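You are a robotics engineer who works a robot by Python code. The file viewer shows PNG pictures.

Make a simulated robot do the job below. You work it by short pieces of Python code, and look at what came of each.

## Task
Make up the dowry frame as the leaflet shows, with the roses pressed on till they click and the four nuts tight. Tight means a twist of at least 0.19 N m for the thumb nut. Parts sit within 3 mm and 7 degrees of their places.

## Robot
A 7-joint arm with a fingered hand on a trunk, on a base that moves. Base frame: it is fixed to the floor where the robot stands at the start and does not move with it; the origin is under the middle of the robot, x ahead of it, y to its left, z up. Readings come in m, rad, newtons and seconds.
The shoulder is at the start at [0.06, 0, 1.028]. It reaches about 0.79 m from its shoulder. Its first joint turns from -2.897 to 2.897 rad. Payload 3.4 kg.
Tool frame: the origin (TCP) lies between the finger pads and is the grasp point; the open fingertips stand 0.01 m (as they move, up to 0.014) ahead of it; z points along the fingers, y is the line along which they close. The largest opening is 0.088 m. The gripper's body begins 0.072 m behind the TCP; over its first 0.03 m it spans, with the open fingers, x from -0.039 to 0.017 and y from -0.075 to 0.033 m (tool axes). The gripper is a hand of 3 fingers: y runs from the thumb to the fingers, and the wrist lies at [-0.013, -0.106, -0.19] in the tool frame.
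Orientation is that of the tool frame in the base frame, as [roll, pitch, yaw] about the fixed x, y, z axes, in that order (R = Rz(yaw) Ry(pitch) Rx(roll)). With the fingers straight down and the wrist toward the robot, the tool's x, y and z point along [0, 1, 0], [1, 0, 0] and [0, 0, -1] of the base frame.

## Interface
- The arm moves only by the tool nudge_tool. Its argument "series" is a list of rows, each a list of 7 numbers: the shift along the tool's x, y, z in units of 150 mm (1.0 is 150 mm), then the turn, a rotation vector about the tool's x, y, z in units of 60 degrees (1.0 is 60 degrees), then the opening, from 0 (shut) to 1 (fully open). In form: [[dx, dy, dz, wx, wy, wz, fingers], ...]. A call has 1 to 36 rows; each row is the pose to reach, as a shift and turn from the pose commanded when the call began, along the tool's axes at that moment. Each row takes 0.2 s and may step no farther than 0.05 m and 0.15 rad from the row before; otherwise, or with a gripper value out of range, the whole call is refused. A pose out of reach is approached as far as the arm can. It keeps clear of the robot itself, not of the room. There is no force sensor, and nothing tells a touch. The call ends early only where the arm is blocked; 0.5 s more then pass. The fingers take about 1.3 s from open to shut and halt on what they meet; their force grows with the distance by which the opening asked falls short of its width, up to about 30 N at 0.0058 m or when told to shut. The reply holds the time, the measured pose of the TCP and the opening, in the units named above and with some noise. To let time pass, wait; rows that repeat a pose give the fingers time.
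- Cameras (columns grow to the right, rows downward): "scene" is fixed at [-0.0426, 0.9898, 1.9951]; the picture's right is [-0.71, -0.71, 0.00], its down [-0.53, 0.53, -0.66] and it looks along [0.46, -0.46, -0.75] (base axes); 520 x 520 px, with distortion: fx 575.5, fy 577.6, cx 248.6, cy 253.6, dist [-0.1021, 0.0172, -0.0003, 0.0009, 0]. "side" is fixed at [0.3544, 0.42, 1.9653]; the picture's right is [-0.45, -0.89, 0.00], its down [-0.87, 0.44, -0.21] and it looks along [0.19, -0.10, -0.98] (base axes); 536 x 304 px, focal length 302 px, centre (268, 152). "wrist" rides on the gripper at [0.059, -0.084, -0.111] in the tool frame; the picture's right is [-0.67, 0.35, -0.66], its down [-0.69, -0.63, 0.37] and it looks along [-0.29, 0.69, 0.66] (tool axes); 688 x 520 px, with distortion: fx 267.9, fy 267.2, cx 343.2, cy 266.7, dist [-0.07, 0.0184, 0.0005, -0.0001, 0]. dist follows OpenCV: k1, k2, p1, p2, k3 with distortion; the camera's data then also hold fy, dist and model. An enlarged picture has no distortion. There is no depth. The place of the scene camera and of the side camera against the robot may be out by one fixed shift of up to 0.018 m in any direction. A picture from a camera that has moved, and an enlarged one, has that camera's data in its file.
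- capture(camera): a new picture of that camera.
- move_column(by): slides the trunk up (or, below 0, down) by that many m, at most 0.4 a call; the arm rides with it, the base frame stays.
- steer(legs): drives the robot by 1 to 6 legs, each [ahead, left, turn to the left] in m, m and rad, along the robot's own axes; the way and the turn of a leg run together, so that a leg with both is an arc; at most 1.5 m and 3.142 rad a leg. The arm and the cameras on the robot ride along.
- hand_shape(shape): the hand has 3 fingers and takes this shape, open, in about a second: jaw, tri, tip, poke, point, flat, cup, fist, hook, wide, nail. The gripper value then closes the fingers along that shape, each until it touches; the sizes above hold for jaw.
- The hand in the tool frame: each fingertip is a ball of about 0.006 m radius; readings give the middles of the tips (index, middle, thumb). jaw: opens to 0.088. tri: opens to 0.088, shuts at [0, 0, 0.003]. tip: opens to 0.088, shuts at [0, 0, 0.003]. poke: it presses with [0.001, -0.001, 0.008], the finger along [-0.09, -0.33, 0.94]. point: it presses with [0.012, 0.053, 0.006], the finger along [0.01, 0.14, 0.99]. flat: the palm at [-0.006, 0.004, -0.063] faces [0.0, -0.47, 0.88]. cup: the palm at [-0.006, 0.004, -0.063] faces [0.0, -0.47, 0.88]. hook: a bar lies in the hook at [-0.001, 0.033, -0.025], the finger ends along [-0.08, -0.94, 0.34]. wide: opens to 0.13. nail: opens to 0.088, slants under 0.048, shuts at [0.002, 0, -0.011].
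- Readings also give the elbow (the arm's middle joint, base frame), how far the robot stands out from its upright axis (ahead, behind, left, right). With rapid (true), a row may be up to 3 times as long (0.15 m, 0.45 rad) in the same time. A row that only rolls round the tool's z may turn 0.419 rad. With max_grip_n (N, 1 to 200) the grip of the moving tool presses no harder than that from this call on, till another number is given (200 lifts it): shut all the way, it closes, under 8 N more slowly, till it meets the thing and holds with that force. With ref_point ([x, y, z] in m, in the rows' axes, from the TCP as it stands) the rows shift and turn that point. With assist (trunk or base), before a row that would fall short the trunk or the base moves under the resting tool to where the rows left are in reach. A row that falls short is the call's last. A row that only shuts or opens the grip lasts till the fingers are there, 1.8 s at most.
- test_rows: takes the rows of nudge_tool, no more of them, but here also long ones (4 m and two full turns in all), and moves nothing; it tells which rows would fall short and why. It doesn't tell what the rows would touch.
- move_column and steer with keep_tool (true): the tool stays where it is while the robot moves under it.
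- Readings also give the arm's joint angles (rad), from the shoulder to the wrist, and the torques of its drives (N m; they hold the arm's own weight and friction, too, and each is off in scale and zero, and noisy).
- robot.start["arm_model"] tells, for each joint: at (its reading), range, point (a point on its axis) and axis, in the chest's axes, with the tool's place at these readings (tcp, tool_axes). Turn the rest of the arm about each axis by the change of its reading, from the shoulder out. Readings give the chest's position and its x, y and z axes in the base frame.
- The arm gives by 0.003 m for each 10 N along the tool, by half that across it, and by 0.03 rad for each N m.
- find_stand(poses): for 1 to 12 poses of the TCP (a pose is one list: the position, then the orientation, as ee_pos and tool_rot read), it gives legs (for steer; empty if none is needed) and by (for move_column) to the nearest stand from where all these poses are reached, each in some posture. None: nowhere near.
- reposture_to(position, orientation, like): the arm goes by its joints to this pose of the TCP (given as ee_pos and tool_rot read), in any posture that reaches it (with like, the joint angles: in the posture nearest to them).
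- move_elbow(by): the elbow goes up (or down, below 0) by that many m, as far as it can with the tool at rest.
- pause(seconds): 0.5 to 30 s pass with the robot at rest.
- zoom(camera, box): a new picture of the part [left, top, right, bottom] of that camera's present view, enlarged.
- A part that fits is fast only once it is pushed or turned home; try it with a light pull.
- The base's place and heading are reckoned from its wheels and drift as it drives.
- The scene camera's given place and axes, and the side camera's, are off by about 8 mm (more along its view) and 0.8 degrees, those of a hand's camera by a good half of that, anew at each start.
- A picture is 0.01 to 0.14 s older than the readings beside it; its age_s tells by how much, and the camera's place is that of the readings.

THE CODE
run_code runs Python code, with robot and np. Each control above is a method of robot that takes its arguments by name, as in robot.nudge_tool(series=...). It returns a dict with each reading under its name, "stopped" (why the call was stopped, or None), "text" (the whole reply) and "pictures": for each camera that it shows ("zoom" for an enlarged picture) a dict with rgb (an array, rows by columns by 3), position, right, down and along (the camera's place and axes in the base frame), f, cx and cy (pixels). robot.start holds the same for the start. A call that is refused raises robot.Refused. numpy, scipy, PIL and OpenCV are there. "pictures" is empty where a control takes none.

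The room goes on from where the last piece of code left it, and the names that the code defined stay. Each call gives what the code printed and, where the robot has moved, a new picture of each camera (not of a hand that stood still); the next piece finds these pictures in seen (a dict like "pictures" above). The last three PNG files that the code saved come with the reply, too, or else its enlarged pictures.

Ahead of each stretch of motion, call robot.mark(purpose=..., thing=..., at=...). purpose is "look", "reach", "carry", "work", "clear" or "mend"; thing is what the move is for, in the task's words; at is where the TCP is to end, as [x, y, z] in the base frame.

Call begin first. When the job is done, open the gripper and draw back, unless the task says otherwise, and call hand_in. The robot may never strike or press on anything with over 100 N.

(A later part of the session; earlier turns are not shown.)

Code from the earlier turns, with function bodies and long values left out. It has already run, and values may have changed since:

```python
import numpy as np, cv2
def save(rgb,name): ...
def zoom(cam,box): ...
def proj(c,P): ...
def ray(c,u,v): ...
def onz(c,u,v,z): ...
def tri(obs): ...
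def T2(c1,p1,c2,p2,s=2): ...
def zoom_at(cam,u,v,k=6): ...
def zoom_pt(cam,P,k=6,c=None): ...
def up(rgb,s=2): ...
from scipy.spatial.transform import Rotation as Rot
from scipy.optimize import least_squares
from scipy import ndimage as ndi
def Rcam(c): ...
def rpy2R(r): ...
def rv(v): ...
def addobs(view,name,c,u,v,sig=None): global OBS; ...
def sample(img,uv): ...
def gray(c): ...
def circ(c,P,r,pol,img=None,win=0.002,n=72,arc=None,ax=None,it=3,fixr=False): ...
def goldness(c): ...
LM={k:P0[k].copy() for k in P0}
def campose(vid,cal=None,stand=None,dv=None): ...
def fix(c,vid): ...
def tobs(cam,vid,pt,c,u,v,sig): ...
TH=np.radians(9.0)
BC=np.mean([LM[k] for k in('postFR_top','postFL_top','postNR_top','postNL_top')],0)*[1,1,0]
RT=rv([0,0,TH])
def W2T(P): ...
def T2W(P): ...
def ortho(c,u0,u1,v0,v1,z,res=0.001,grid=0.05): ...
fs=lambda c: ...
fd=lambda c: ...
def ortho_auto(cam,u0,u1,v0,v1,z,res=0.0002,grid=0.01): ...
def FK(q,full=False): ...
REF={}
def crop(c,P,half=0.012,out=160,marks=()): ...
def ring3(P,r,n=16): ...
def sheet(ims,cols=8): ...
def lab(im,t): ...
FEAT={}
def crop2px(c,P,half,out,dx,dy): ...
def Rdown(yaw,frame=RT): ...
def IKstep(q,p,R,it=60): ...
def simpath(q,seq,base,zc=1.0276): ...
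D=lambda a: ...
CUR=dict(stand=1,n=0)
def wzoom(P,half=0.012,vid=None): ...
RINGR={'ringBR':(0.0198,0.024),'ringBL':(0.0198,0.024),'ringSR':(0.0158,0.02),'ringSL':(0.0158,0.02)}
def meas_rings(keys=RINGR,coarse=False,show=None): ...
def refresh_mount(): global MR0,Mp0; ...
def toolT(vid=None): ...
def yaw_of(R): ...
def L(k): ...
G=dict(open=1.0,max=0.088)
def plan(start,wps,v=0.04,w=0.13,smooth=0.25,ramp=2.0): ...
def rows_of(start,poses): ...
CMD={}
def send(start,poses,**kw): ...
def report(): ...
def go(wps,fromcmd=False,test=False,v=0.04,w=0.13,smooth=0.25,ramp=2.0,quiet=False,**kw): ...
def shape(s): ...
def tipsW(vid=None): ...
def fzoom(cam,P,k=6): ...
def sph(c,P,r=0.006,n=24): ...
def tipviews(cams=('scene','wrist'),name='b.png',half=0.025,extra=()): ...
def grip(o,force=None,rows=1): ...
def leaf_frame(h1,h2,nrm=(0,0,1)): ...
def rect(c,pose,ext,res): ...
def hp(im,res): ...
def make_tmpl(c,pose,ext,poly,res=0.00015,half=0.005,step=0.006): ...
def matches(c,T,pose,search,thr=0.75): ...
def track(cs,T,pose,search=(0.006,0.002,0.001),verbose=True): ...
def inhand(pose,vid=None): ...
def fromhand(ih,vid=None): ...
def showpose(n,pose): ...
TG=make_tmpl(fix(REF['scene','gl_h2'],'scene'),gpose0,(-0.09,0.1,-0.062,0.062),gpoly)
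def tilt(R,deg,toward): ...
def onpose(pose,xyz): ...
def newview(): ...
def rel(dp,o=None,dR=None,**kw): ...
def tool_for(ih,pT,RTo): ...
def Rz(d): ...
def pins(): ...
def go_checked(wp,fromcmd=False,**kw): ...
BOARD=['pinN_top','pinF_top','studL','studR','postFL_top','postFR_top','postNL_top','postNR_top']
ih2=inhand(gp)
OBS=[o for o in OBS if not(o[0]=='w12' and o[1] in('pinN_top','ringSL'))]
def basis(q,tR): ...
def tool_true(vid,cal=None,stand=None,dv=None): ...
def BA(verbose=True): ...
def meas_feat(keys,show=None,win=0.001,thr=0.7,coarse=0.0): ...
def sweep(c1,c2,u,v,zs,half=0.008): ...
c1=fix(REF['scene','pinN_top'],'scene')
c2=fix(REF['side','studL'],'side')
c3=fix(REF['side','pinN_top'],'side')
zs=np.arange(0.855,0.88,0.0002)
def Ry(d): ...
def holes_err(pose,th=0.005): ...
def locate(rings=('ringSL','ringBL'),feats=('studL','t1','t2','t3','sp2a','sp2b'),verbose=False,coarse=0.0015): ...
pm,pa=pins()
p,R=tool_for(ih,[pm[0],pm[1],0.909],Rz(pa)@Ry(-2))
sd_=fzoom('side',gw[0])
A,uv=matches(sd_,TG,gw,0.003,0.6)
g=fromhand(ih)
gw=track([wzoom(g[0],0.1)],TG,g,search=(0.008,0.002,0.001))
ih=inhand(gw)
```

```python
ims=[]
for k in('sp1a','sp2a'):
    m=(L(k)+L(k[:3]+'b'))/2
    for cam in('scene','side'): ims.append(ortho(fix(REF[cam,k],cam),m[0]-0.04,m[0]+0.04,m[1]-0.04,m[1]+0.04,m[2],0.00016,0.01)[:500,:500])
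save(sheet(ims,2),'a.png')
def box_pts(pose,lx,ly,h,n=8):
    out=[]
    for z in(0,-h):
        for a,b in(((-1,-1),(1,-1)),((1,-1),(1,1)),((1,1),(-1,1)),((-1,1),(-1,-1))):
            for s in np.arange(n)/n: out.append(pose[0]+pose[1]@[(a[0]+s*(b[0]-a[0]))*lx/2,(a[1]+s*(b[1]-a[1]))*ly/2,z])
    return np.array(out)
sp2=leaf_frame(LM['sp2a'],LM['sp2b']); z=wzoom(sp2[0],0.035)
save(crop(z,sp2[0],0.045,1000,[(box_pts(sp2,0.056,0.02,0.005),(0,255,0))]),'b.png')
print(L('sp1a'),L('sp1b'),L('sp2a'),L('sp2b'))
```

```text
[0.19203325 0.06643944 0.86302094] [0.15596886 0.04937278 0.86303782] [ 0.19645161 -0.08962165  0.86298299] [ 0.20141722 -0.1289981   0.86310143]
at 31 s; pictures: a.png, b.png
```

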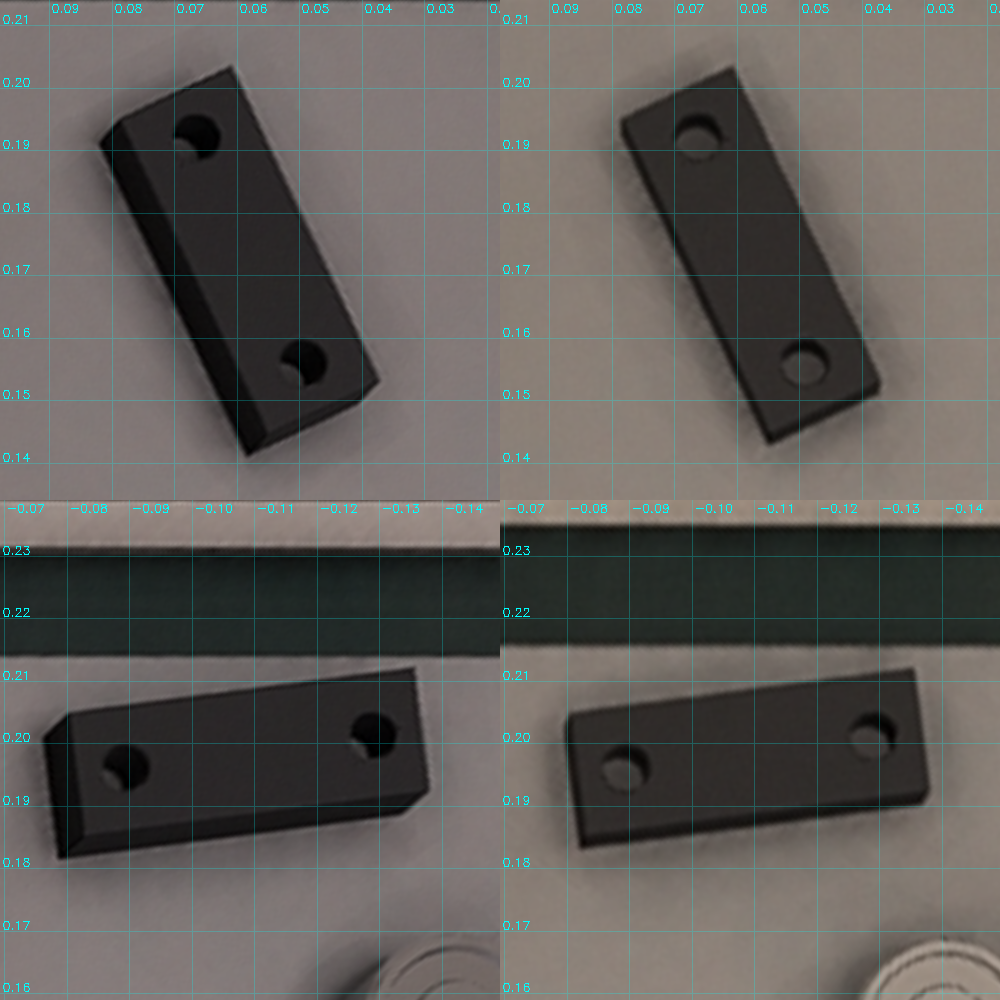

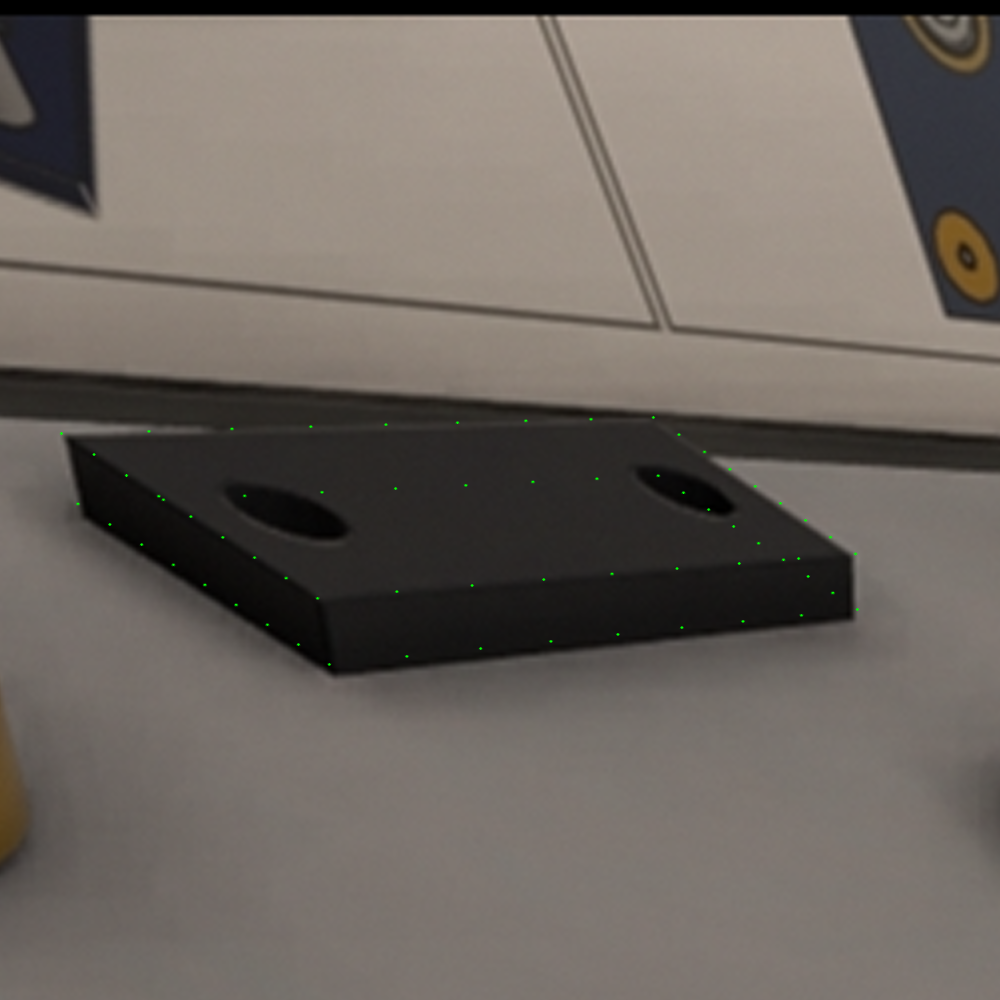

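```python
def drop_lm(*ks):
    global OBS
    for k in ks: FEAT.pop(k,None)
drop_lm('gl_h1','gl_h2')
robot.mark(purpose='clear',thing='gold leaf',at=list(map(float,T2W(CMD['p']+[0,0,0.05]))))
grip(0.36)
def sp_grasp(a,b,off=0.008):
    "tool x runs from hole b to hole a"
    A,B=L(a),L(b); d=(A-B)/np.linalg.norm(A-B); yaw=np.degrees(np.arctan2(d[1],d[0]))-90; return (A+B)/2-off*d,yaw
pc,yw=sp_grasp('sp1a','sp1b'); print(pc,yw)
robot.mark(purpose='reach',thing='first black spacer',at=list(map(float,T2W([pc[0],pc[1],0.866]))))
p0,R0=toolT()
go_checked([(p0+[0,0,0.06],R0,0.36),([pc[0]-0.02,pc[1],0.935],D(yw),0.36),([pc[0],pc[1],0.888],D(yw),0.36)],quiet=True,smooth=0.15)
locate(rings=['ringBR','ringSR'],feats=['sp1a','sp1b','sp2a','sp2b','postFR_top','t2','t3','t4'],coarse=0.004)
g=(T2W([*pins()[0][:2],0.8766]),RT@Rz(0)); gw=track([fzoom('side',g[0]),fzoom('scene',g[0])],TG,g); showpose('gold leaf',gw)
```

```text
t 32.5 tool [-0.0711 -0.0036  0.8778] yaw -88.98 z [ 0.25  -0.04  -0.967] | err mm [-0.84  0.46  1.51] mrad [ 1.4 -2.3 -1.8] gap 0.0342 q [ 0.19  0.09  0.14  2.43 -1.21  0.74  2.57] tips [[0.0044, 0.0223, 0.0045], [-0.009, 0.0247, 0.0033], [0.0006, -0.024, 0.0031]]
[0.16676987 0.05448412 0.86303276] -64.67520244810453
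t 35.2 tool [0.1672 0.0535 0.8856] yaw -65.02 z [-0.006  0.004 -1.   ] | err mm [ 0.43 -0.99 -2.44] mrad [ 3.7  5.7 -6. ] gap 0.0316 q [ 0.07  0.84  0.2   1.19 -0.88  1.04  1.61] tips [[0.0049, 0.0219, 0.003], [-0.0096, 0.0222, 0.0031], [-0.0002, -0.0232, 0.0027]]
track n [132, 123] of 132 med err mm 0.022
gold leaf [-0.0024 -0.002   0.8776] axis 1.71 normal [ 0.001 -0.001  1.   ]
at 35 s; pictures: scene, wrist, side, a.png
```

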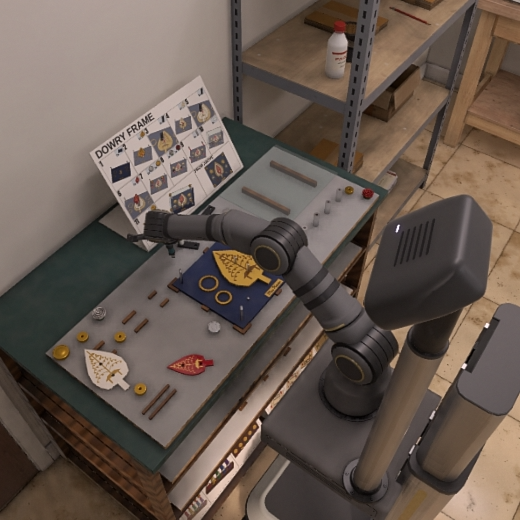

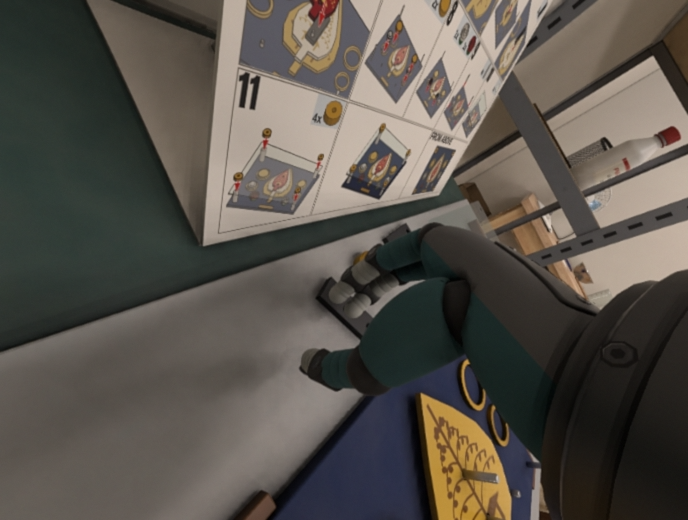

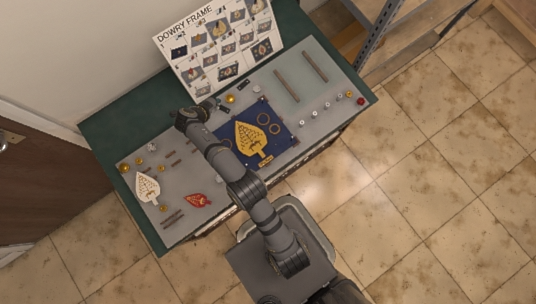

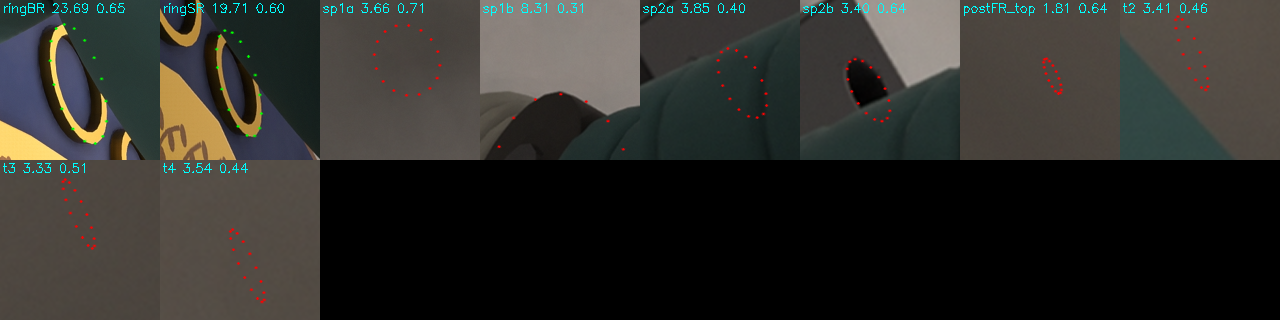

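```python
P=T2W([0.17,0.04,0.863]); a=fzoom('scene',P); b=fzoom('side',P); c=wzoom(P,0.05)
def marked(c,marks,s=2):
    im=up(c['rgb'],s).copy()
    for Q,col in marks:
        for q in proj(c,Q)*s-0.5: cv2.circle(im,(int(round(q[0]*16)),int(round(q[1]*16))),20,col,-1,cv2.LINE_AA,4)
    return im
sp1=leaf_frame(LM['sp1b'],LM['sp1a']); mk=[(box_pts(sp1,0.056,0.02,0.0058),(0,255,0))]+[(sph(a,t),(255,0,0)) for t in tipsW()]
save(marked(a,mk),'a.png'); save(marked(b,mk),'b.png'); save(marked(c,mk),'c.png')
```

```text
at 35 s; pictures: a.png, b.png, c.png
```

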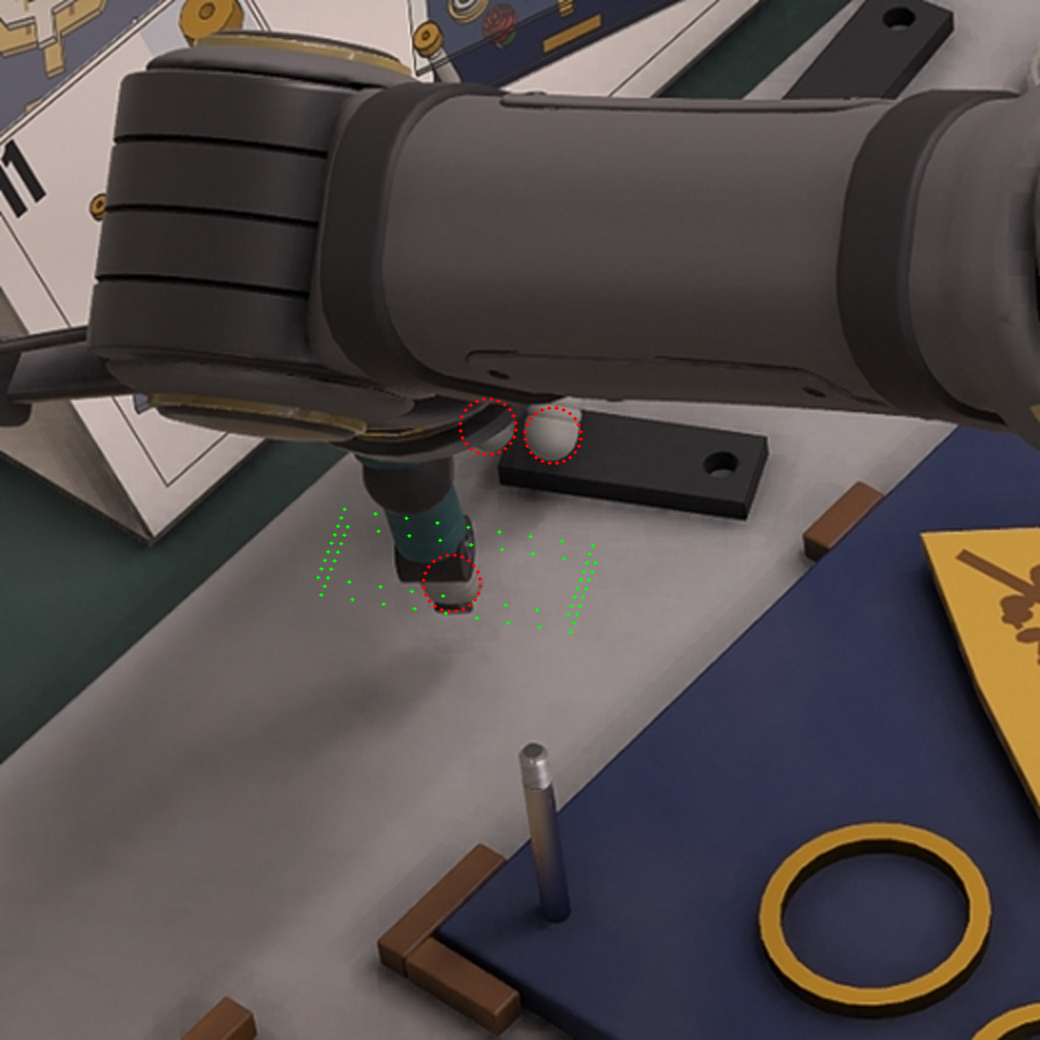

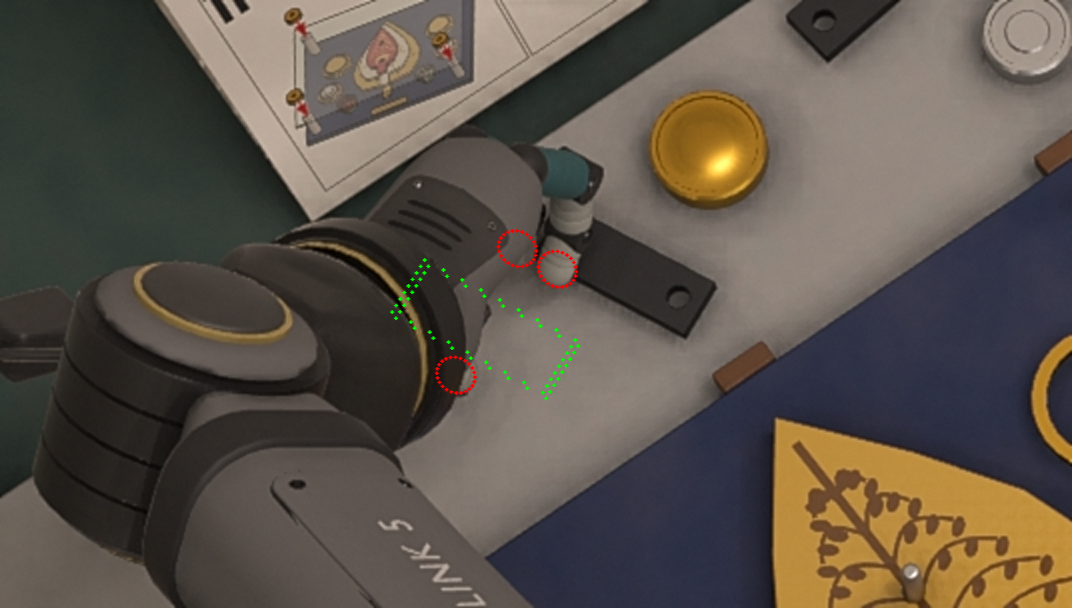

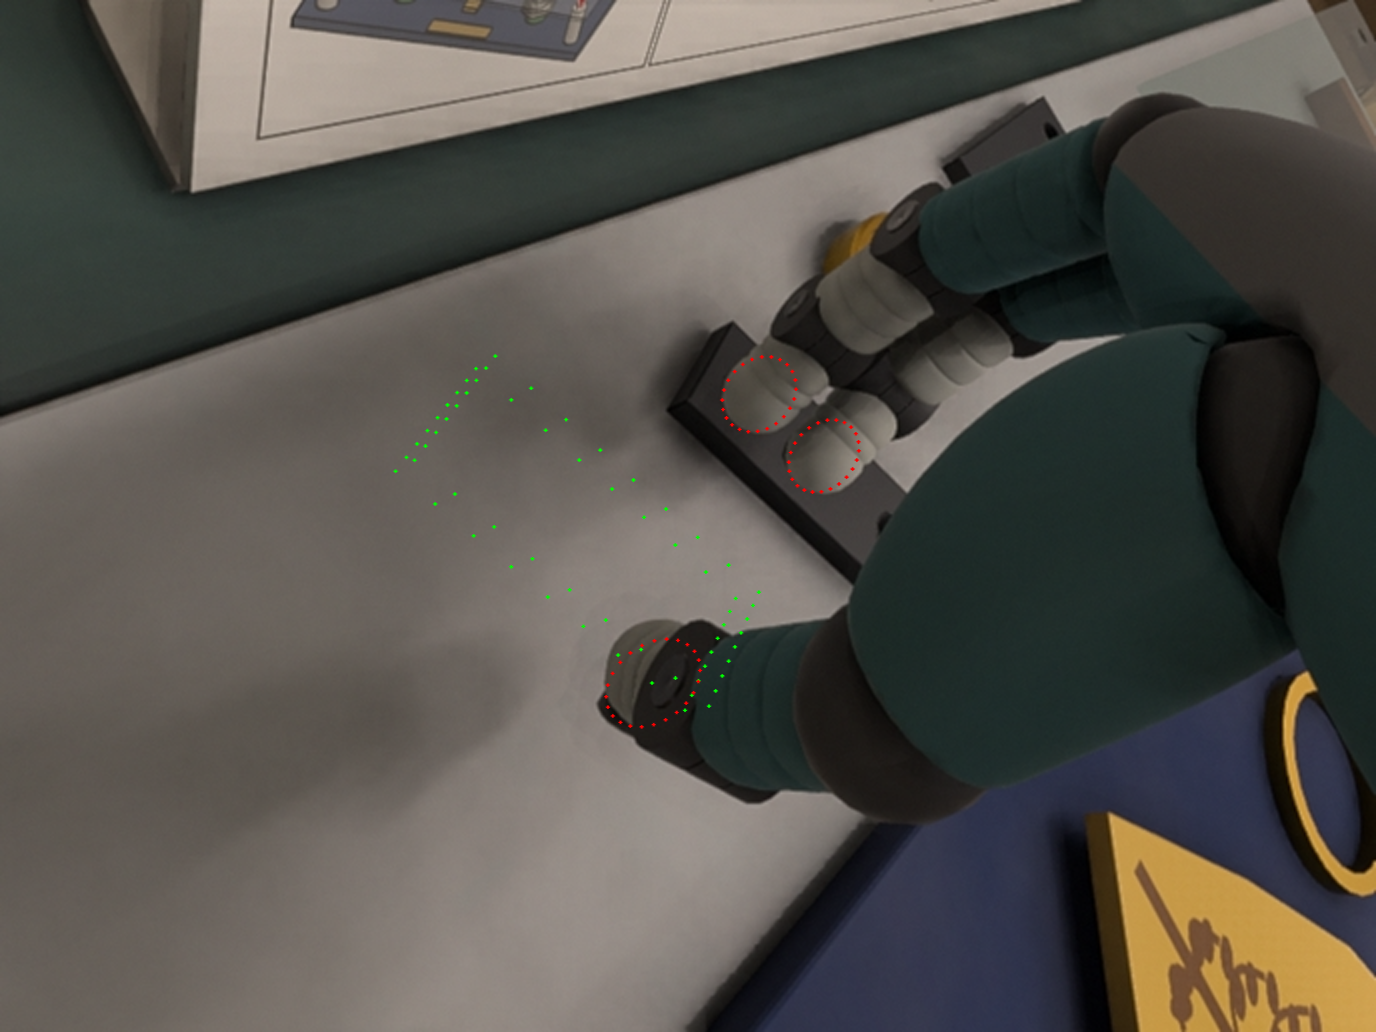

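```python
drop_lm('sp1a','sp1b'); OBS=[o for o in OBS if not(o[0]==CUR['vid'] and o[1].startswith('sp1'))]
def prism_edges(poly,h,holes=(),step=0.0015):
    "samples: point, tangent, normals of the two faces (object frame; top face at z=0)"
    E=[]; poly=np.array(poly,float); n=len(poly)
    if np.sum(poly[:,0]*np.roll(poly[:,1],-1)-poly[:,1]*np.roll(poly[:,0],-1))<0: poly=poly[::-1]
    for i in range(n):
        a,b=poly[i],poly[(i+1)%n]; l=np.linalg.norm(b-a); t=np.r_[(b-a)/l,0]; no=np.array([t[1],-t[0],0]); m=max(1,int(l/step))
        for s in (np.arange(m)+0.5)/m:
            q=a+s*(b-a); E.append((np.r_[q,0],t,no,[0,0,1]));E.append((np.r_[q,-h],t,no,[0,0,-1]))
    for x,y,r in holes:
        for th in np.linspace(0,2*np.pi,28,endpoint=False): E.append(([x+r*np.cos(th),y+r*np.sin(th),0],[-np.sin(th),np.cos(th),0],[0,0,1],[0,0,1]))
    return [np.array([e[i] for e in E],float) for i in range(4)]
def cyl_edges(r,h,rin=None,n=60,sides=True):
    E=[]
    for th in np.linspace(0,2*np.pi,n,endpoint=False):
        d=np.array([np.cos(th),np.sin(th),0]);t=[-d[1],d[0],0]; E.append((r*d,t,d,[0,0,1])); E.append((r*d-[0,0,h],t,d,[0,0,-1]))
        if rin: E.append((rin*d,t,[0,0,1],[0,0,1]))
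    M=[np.array([e[i] for e in E],float) for i in range(4)]; return M+[(r,h)] if sides else M
def vis_edges(c,M,pose):
    P=pose[0]+M[0]@pose[1].T; Tn=M[1]@pose[1].T; V=c['position']-P; V/=np.linalg.norm(V,axis=1)[:,None]
    ok=(np.sum(V*(M[2]@pose[1].T),1)>0.05)|(np.sum(V*(M[3]@pose[1].T),1)>0.05); Po,To=M[0][ok],M[1][ok]
    if len(M)>4:
        r,h=M[4]; v=pose[1].T@(c['position']-pose[0]); dd=np.hypot(v[0],v[1])
        if dd>r*1.2:
            a0=np.arctan2(v[1],v[0]); da=np.arccos(r/dd); zs=np.arange(-h+0.0007,0,0.0012)
            for a in(a0-da,a0+da): Po=np.vstack([Po,[[r*np.cos(a),r*np.sin(a),z] for z in zs]]); To=np.vstack([To,[[0,0,1]]*len(zs)])
    return Po,To
def edgefit(cs,M,pose,search=(0.003,0.0015,0.0006,0.0004),dof=(1,1,1,1,1,1),prior=None,verbose=True,gmin=0.04):
    cs=[c for c in (cs if isinstance(cs,list) else [cs]) if c is not None]; ims=[ndi.gaussian_filter(np.log(c['rgb'].astype(float)+10),(0.8,0.8,0)) for c in cs]; pin=pose
    for s in search:
        D_=[]
        for c,im in zip(cs,ims):
            Po,To=vis_edges(c,M,pose); P=pose[0]+Po@pose[1].T; uv=proj(c,P); tt=proj(c,P+1e-4*To@pose[1].T)-uv; tt/=np.linalg.norm(tt,axis=1)[:,None]+1e-12; nn=np.stack([tt[:,1],-tt[:,0]],1)
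            sc=c['f']/((pose[0]-c['position'])@c['along']); w=max(s*sc,2.0); ds=np.arange(-w-1,w+1.01,0.5); S=uv[:,None]+ds[None,:,None]*nn[:,None]
            I=sum(np.stack([sample(im[...,k],S+o*tt[:,None]) for k in range(3)],-1) for o in(-1.5,0,1.5))/3
            g=np.linalg.norm(np.gradient(I,axis=1),axis=2)*2/np.sqrt(3); gs=g*np.exp(-0.5*(ds/(w*0.8))**2); lm=(g[:,1:-1]>=g[:,:-2])&(g[:,1:-1]>=g[:,2:]); j=(gs[:,1:-1]*lm).argmax(1)+1; a=np.arange(len(j))
            dj=np.clip(0.5*(g[a,j-1]-g[a,j+1])/(g[a,j-1]-2*g[a,j]+g[a,j+1]-1e-9),-1,1); H,W=im.shape[:2]
            ok=lm[a,j-1]&(g[a,j]>gmin*0.5)&(uv[:,0]>3)&(uv[:,0]<W-3)&(uv[:,1]>3)&(uv[:,1]<H-3)
            D_.append((c,Po[ok],(uv+(ds[j]+dj*0.5)[:,None]*nn)[ok],nn[ok],sc,np.sqrt(np.clip(g[a,j][ok]/(gmin*2),0,1))))
        p0,R0=pose; dd=np.array(dof,float); fsn=max(s*0.2,0.00008)
        def ed(x): return np.concatenate([np.sum((proj(c,p0+x[:3]*dd[:3]+Po@(rv(x[3:]*dd[3:])@R0).T)-q)*nn,1)/sc for c,Po,q,nn,sc,w in D_ if len(Po)])
        W_=np.concatenate([d[5] for d in D_]); pr=np.array(prior if prior is not None else [0.01]*3+[0.2]*3)
        def res(x):
            e=ed(x); rho=np.sign(e)*np.sqrt(np.log1p((e/fsn)**2)+1e-20)*W_
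            return np.r_[rho*0.7,(p0+x[:3]-pin[0])/pr[:3],(Rot.from_matrix(rv(x[3:])@R0@pin[1].T).as_rotvec())/pr[3:]]
        f=least_squares(res,np.zeros(6),x_scale=[1e-4]*3+[3e-3]*3,diff_step=None); x=f.x*dd; e=ed(f.x); pose=(p0+x[:3],rv(x[3:])@R0)
    if verbose: print('edgefit n',[len(d[1]) for d in D_],'within 0.15mm',round(np.mean(np.abs(e)<0.00015),2))
    return pose
def showfit(cs,M,pose,name='b.png',half=0.04,size=600,extra=()):
    save(sheet([crop(c,pose[0],half,size,[(pose[0]+vis_edges(c,M,pose)[0]@pose[1].T,(0,255,0))]+list(extra)) for c in cs if c is not None],min(len(cs),2) if len(cs)!=3 else 3),name)
MSP=prism_edges([(-0.028,-0.01),(0.028,-0.01),(0.028,0.01),(-0.028,0.01)],0.0058,[(-0.02,0,0.00375),(0.02,0,0.00375)])
hb=onz(a,721/2,463/2,0.863); R1=sp1[1]; g=(hb+0.02*R1[:,0],R1)
sp=edgefit([a,b,c],MSP,g,dof=(1,1,1,0,0,1)); showpose('spacer',sp); showfit([a,b,c],MSP,sp)
```

```text
edgefit n [191, 189, 140] within 0.15mm 0.45
spacer [0.1636 0.0105 0.8629] axis 25.4 normal [0. 0. 1.]
at 35 s; pictures: b.png
```

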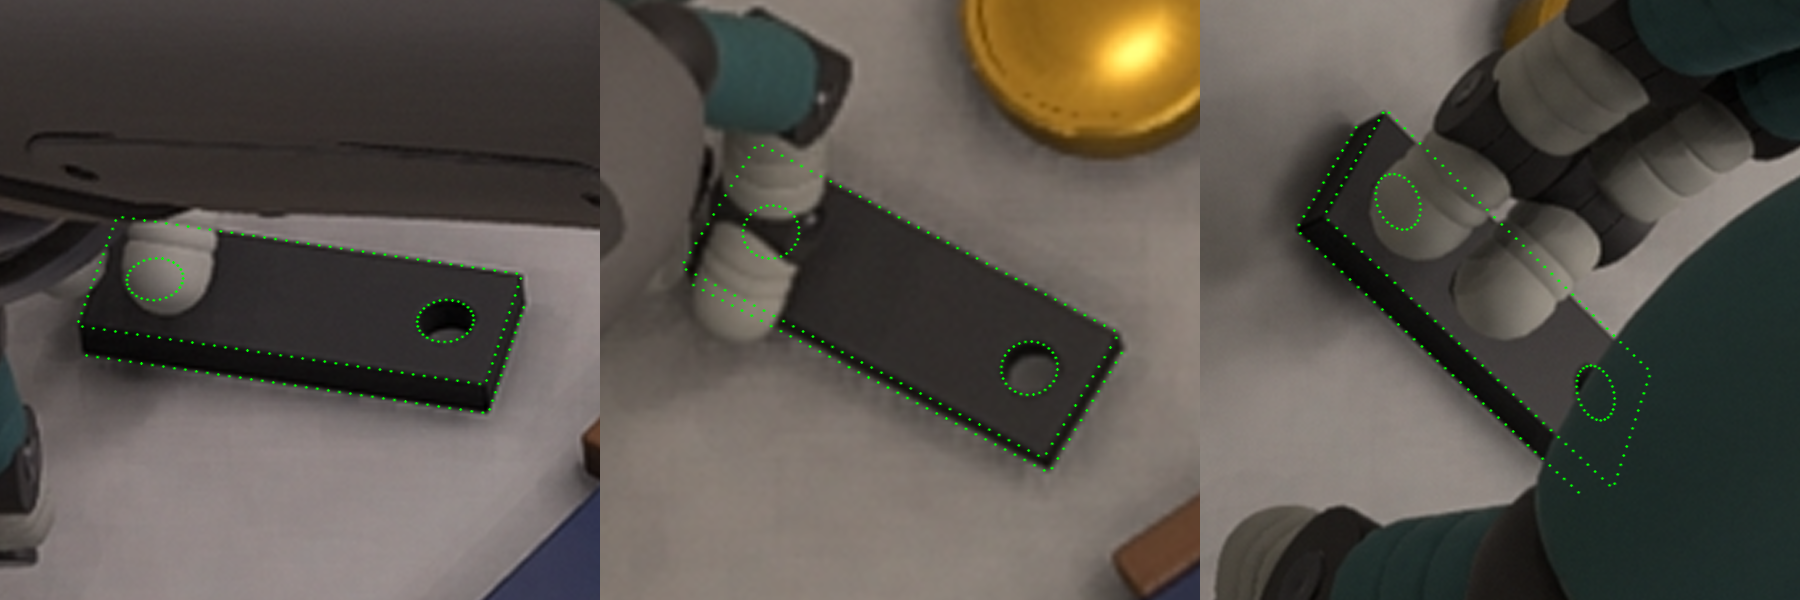

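```python
def axis_of(pose): R=RT.T@pose[1]; return np.degrees(np.arctan2(R[1,0],R[0,0]))
pc=onpose(sp,[-0.010,0,0]); yw=axis_of(sp)-90; zm=pc[2]-0.0058
robot.mark(purpose='reach',thing='first black spacer',at=list(map(float,T2W([pc[0],pc[1],zm+0.0087]))))
go([([pc[0],pc[1],0.884],D(yw),0.31),([pc[0],pc[1],zm+0.0087],D(yw),0.31)],v=0.02,smooth=0.1,quiet=True)
locate(rings=['ringBR','ringSR','ringBL'],feats=['sp2a','sp2b'],coarse=0.002)
def views(P,half=0.04,cams=('wrist','scene','side')): return [wzoom(P,half) if k=='wrist' else fzoom(k,P) for k in cams]
cs=views(sp[0]); sp=edgefit(cs,MSP,sp,dof=(1,1,1,0,0,1)); showpose('spacer',sp); print('in hand',inhand(sp)[0].round(4)); print(W2T(tipsW()).round(4)); showfit(cs,MSP,sp,extra=[(sph(cs[0],t),(255,0,0)) for t in tipsW()])
```

```text
t 36.6 tool [0.154  0.0045 0.8673] yaw -64.43 z [-0.002  0.    -1.   ] | err mm [-0.6  -1.77  1.48] mrad [0.1 2.2 2.9] gap 0.0275 q [ 0.15  0.81  0.16  1.3  -0.9   0.91  1.59] tips [[0.0053, 0.0198, 0.003], [-0.0086, 0.0189, 0.0031], [-0.0004, -0.0204, 0.002]]
edgefit n [177, 193, 161] within 0.15mm 0.48
spacer [0.1635 0.0091 0.8638] axis 25.01 normal [0. 0. 1.]
in hand [ 0.0106 -0.0001  0.0034]
[[ 0.1673 -0.0111  0.8643]
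 [ 0.1544 -0.0163  0.8642]
 [ 0.1448  0.0227  0.8653]]
at 37 s; pictures: scene, wrist, side, a.png, b.png
```

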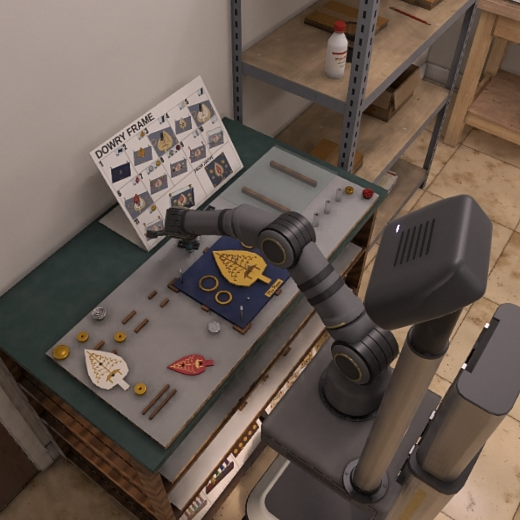

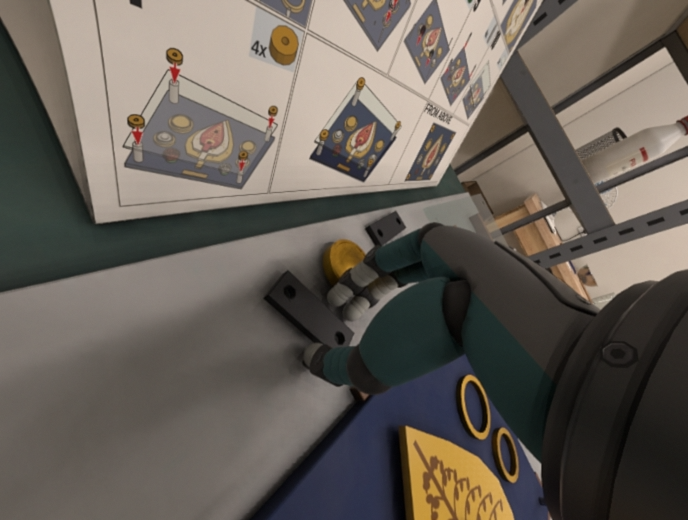

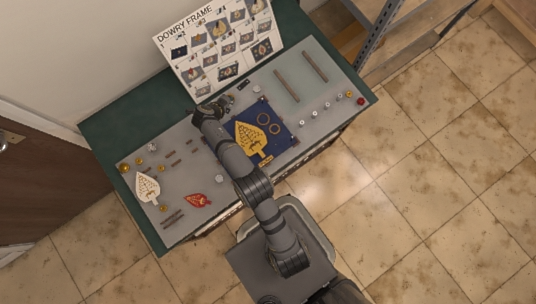

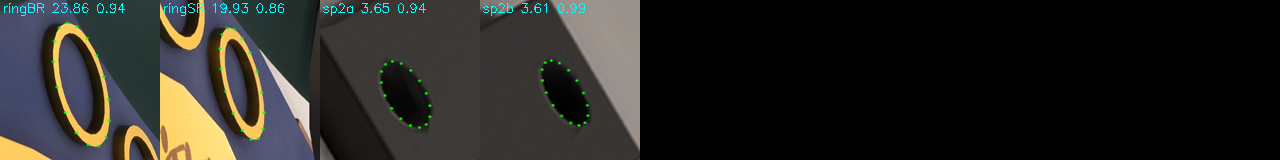

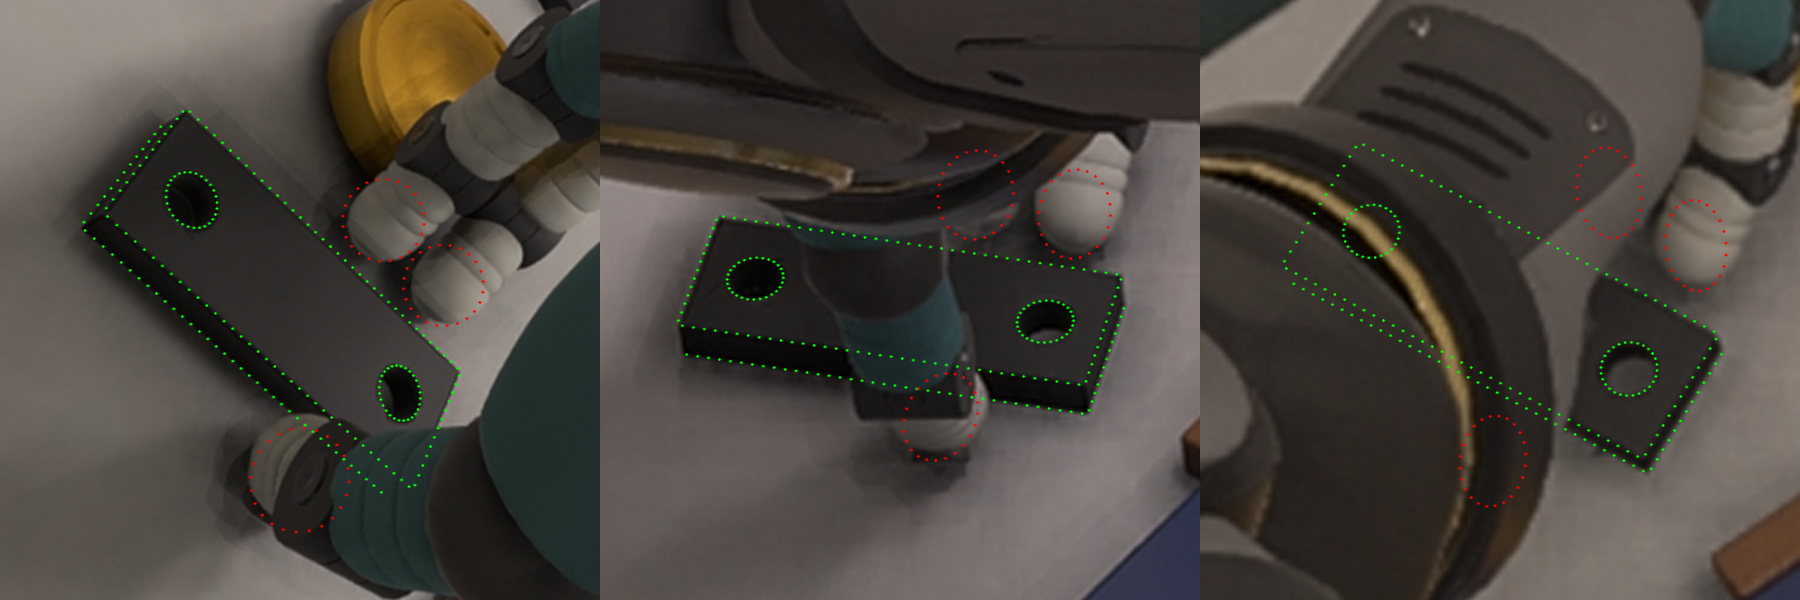

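```python
def set_frame():
    global BC,RT,TH
    F=(LM['postFL_top']+LM['postFR_top'])/2; N=(LM['postNL_top']+LM['postNR_top'])/2; Lf=(LM['postFL_top']+LM['postNL_top']-LM['postFR_top']-LM['postNR_top'])/2
    d=(F-N)+np.array([Lf[1],-Lf[0],0]); TH=np.arctan2(d[1],d[0]); RT=rv([0,0,TH]); BC=(F+N)/2; BC[2]=np.mean([LM[k][2] for k in RINGR])-0.8710
pw,Rw=T2W(CMD['p']),RT@CMD['R']; set_frame(); CMD.update(p=W2T(pw),R=RT.T@Rw); print(BC,np.degrees(TH))
_BA=BA
def BA(verbose=True):
    n=_BA(verbose); set_frame(); return n
def close_on(force,dp=(0,0,0),o1=None):
    st=(CMD['p'],CMD['R'],G['open']); p1=CMD['p']+np.array(dp,float)
    send(st,([(p1,CMD['R'],o1 if o1 is not None else G['open'])] if np.any(dp) else [])+[(p1,CMD['R'],0.0)],max_grip_n=force); newview()
close_on(8,(0,0,-0.0008),0.28); report()
cs=views(sp[0]); sp=edgefit(cs,MSP,sp); showpose('spacer',sp); ih=inhand(sp); print('in hand',ih[0].round(4))
robot.mark(purpose='carry',thing='first black spacer',at=list(map(float,T2W([-0.01,0,0.887]))))
rel([0,0,0.024],v=0.008)
g=fromhand(ih); cs=views(g[0]); sp=edgefit(cs,MSP,g); showpose('spacer',sp); ih2=inhand(sp); print('in hand',ih2[0].round(4)); showfit(cs,MSP,sp)
```

```text
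[0.62707748 0.35757738 0.0018848 ] 8.871455098018656
t 37.9 tool [0.154  0.0061 0.865 ] yaw -64.22 z [-0.003  0.001 -1.   ] | err mm [-1.35 -2.9   1.89] mrad [1.  2.6 4.4] gap 0.0216 q [ 0.15  0.81  0.16  1.31 -0.9   0.9   1.59] tips [[0.0053, 0.0153, 0.0026], [-0.0085, 0.016, 0.0034], [0.0011, -0.0131, 0.0022]]
edgefit n [166, 195, 159] within 0.15mm 0.34
spacer [0.1652 0.0104 0.8617] axis 24.61 normal [0.029 0.037 0.999]
in hand [0.0119 0.001  0.0033]
t 39.5 tool [0.1555 0.0087 0.8858] yaw -64.32 z [-0.002  0.002 -1.   ] | err mm [ 0.18 -0.27 -1.36] mrad [1.5 2.1 2.7] gap 0.0 q [ 0.16  0.77  0.17  1.29 -0.88  0.94  1.55] tips [[0.0052, 0.0049, 0.0039], [-0.0098, 0.0039, 0.0025], [0.0006, -0.0049, 0.0036]]
edgefit n [66, 107, 152] within 0.15mm 0.26
spacer [0.1683 0.0114 0.882 ] axis 23.43 normal [0.055 0.037 0.998]
in hand [0.0127 0.0032 0.0038]
at 40 s; pictures: scene, wrist, side, b.png
```

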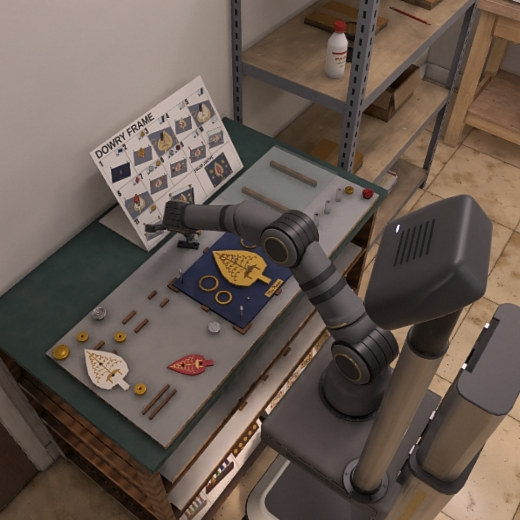

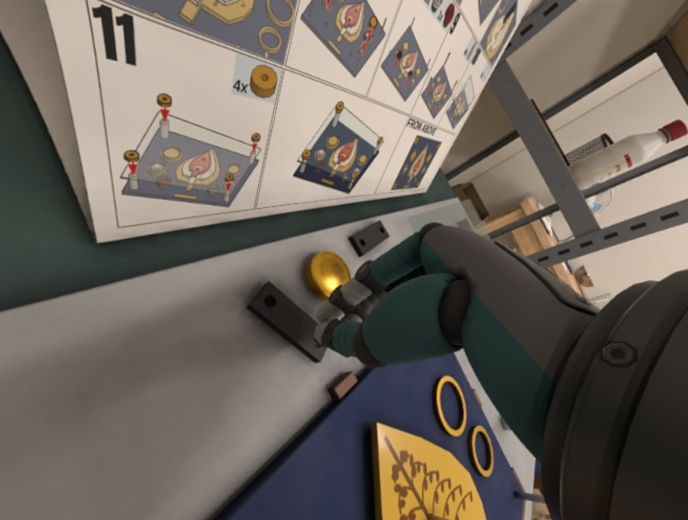

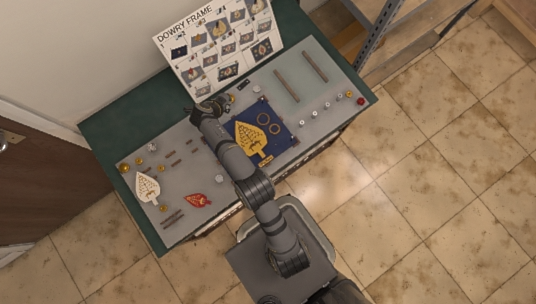

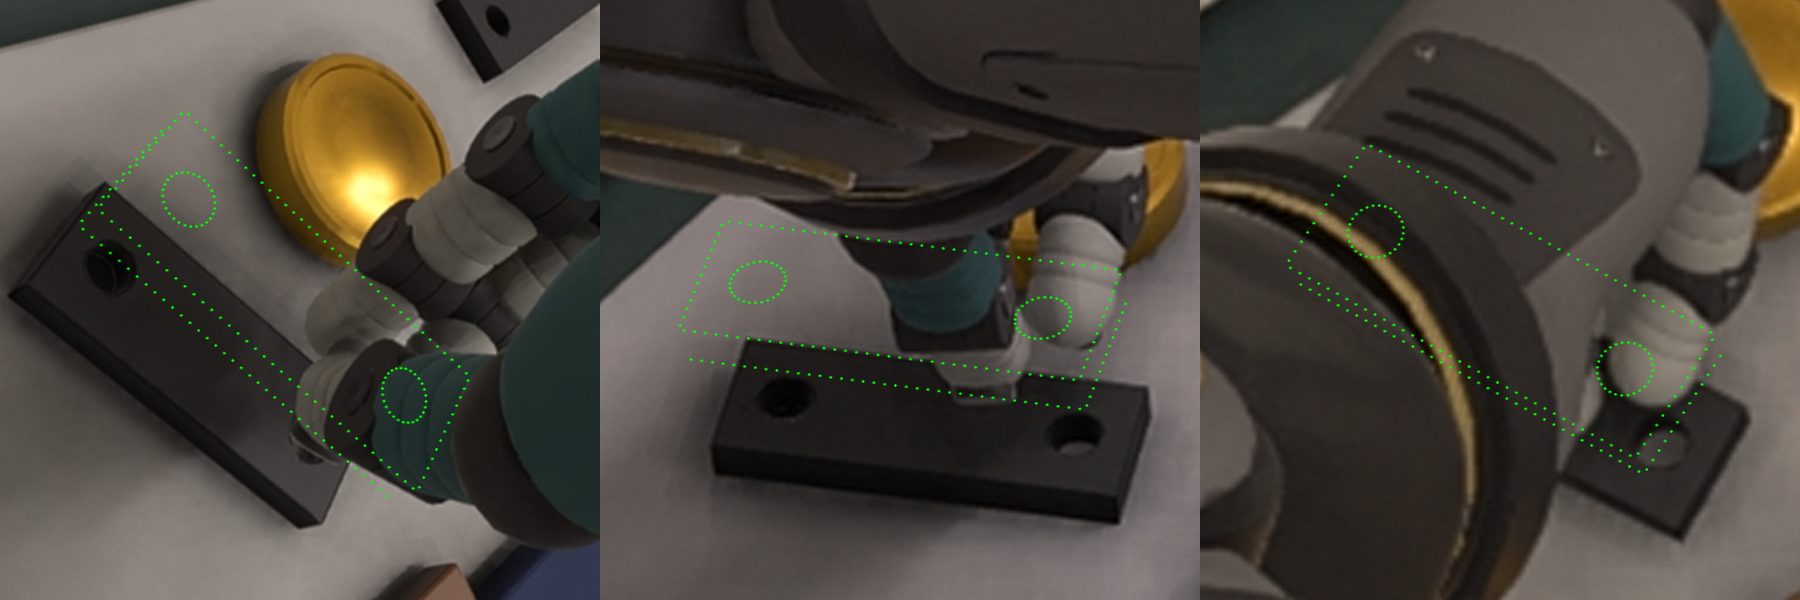

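```python
g=(T2W([0.165,0.0104,0.8617]),RT@Rz(25)); cs=views(g[0]); sp=edgefit(cs,MSP,g,dof=(1,1,1,0,0,1)); showpose('spacer',sp)
pc=onpose(sp,[0,0,0]); yw=axis_of(sp)-90
robot.mark(purpose='mend',thing='first black spacer',at=list(map(float,T2W([pc[0],pc[1],0.86]))))
shape('nail'); newview()
go([([pc[0]-0.002,pc[1]-0.001,0.875],D(yw),0.34)],v=0.02,ramp=3); 
locate(rings=['ringBR','ringSR','ringBL'],feats=['sp2a','sp2b'],coarse=0.002)
print(W2T(tipsW()).round(4)); P=tipsW()[[0,2]].mean(0); cs=views(P); save(sheet([crop(c,P,0.04,600,[(sph(c,t),(255,0,0)) for t in tipsW()]) for c in cs],3),'b.png')
```

```text
edgefit n [151, 202, 162] within 0.15mm 0.41
spacer [0.1648 0.0122 0.8619] axis 26.86 normal [0. 0. 1.]
nail 0.0759 [[0.0007, 0.0484, 0.0012], [-0.0078, -0.0055, -0.0373], [-0.0005, -0.0483, 0.0019]]
t 42.8 tool [0.1632 0.0107 0.8769] yaw -63.37 z [-0.    -0.005 -1.   ] | err mm [ 0.38 -0.48  1.94] mrad [-4.7  0.  -4. ] gap 0.0348 q [ 0.14  0.81  0.16  1.26 -0.89  0.93  1.55] tips [[0.0013, 0.021, -0.0102], [-0.0075, -0.0033, -0.0393], [-0.0005, -0.0231, -0.0097]]
t 42.8 tool [0.1619 0.011  0.8776] yaw -63.48 z [-0.    -0.005 -1.   ] | err mm [-1.   -0.2   2.63] mrad [-4.8  0.3 -6. ] gap 0.0348 q [ 0.14  0.81  0.16  1.26 -0.89  0.93  1.55] tips [[0.0013, 0.021, -0.0102], [-0.0075, -0.0033, -0.0393], [-0.0005, -0.0231, -0.0097]]
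[[ 0.1724 -0.0072  0.8879]
 [ 0.1537  0.0108  0.9169]
 [ 0.1511  0.0315  0.8872]]
at 43 s; pictures: scene, wrist, side, a.png, b.png
```

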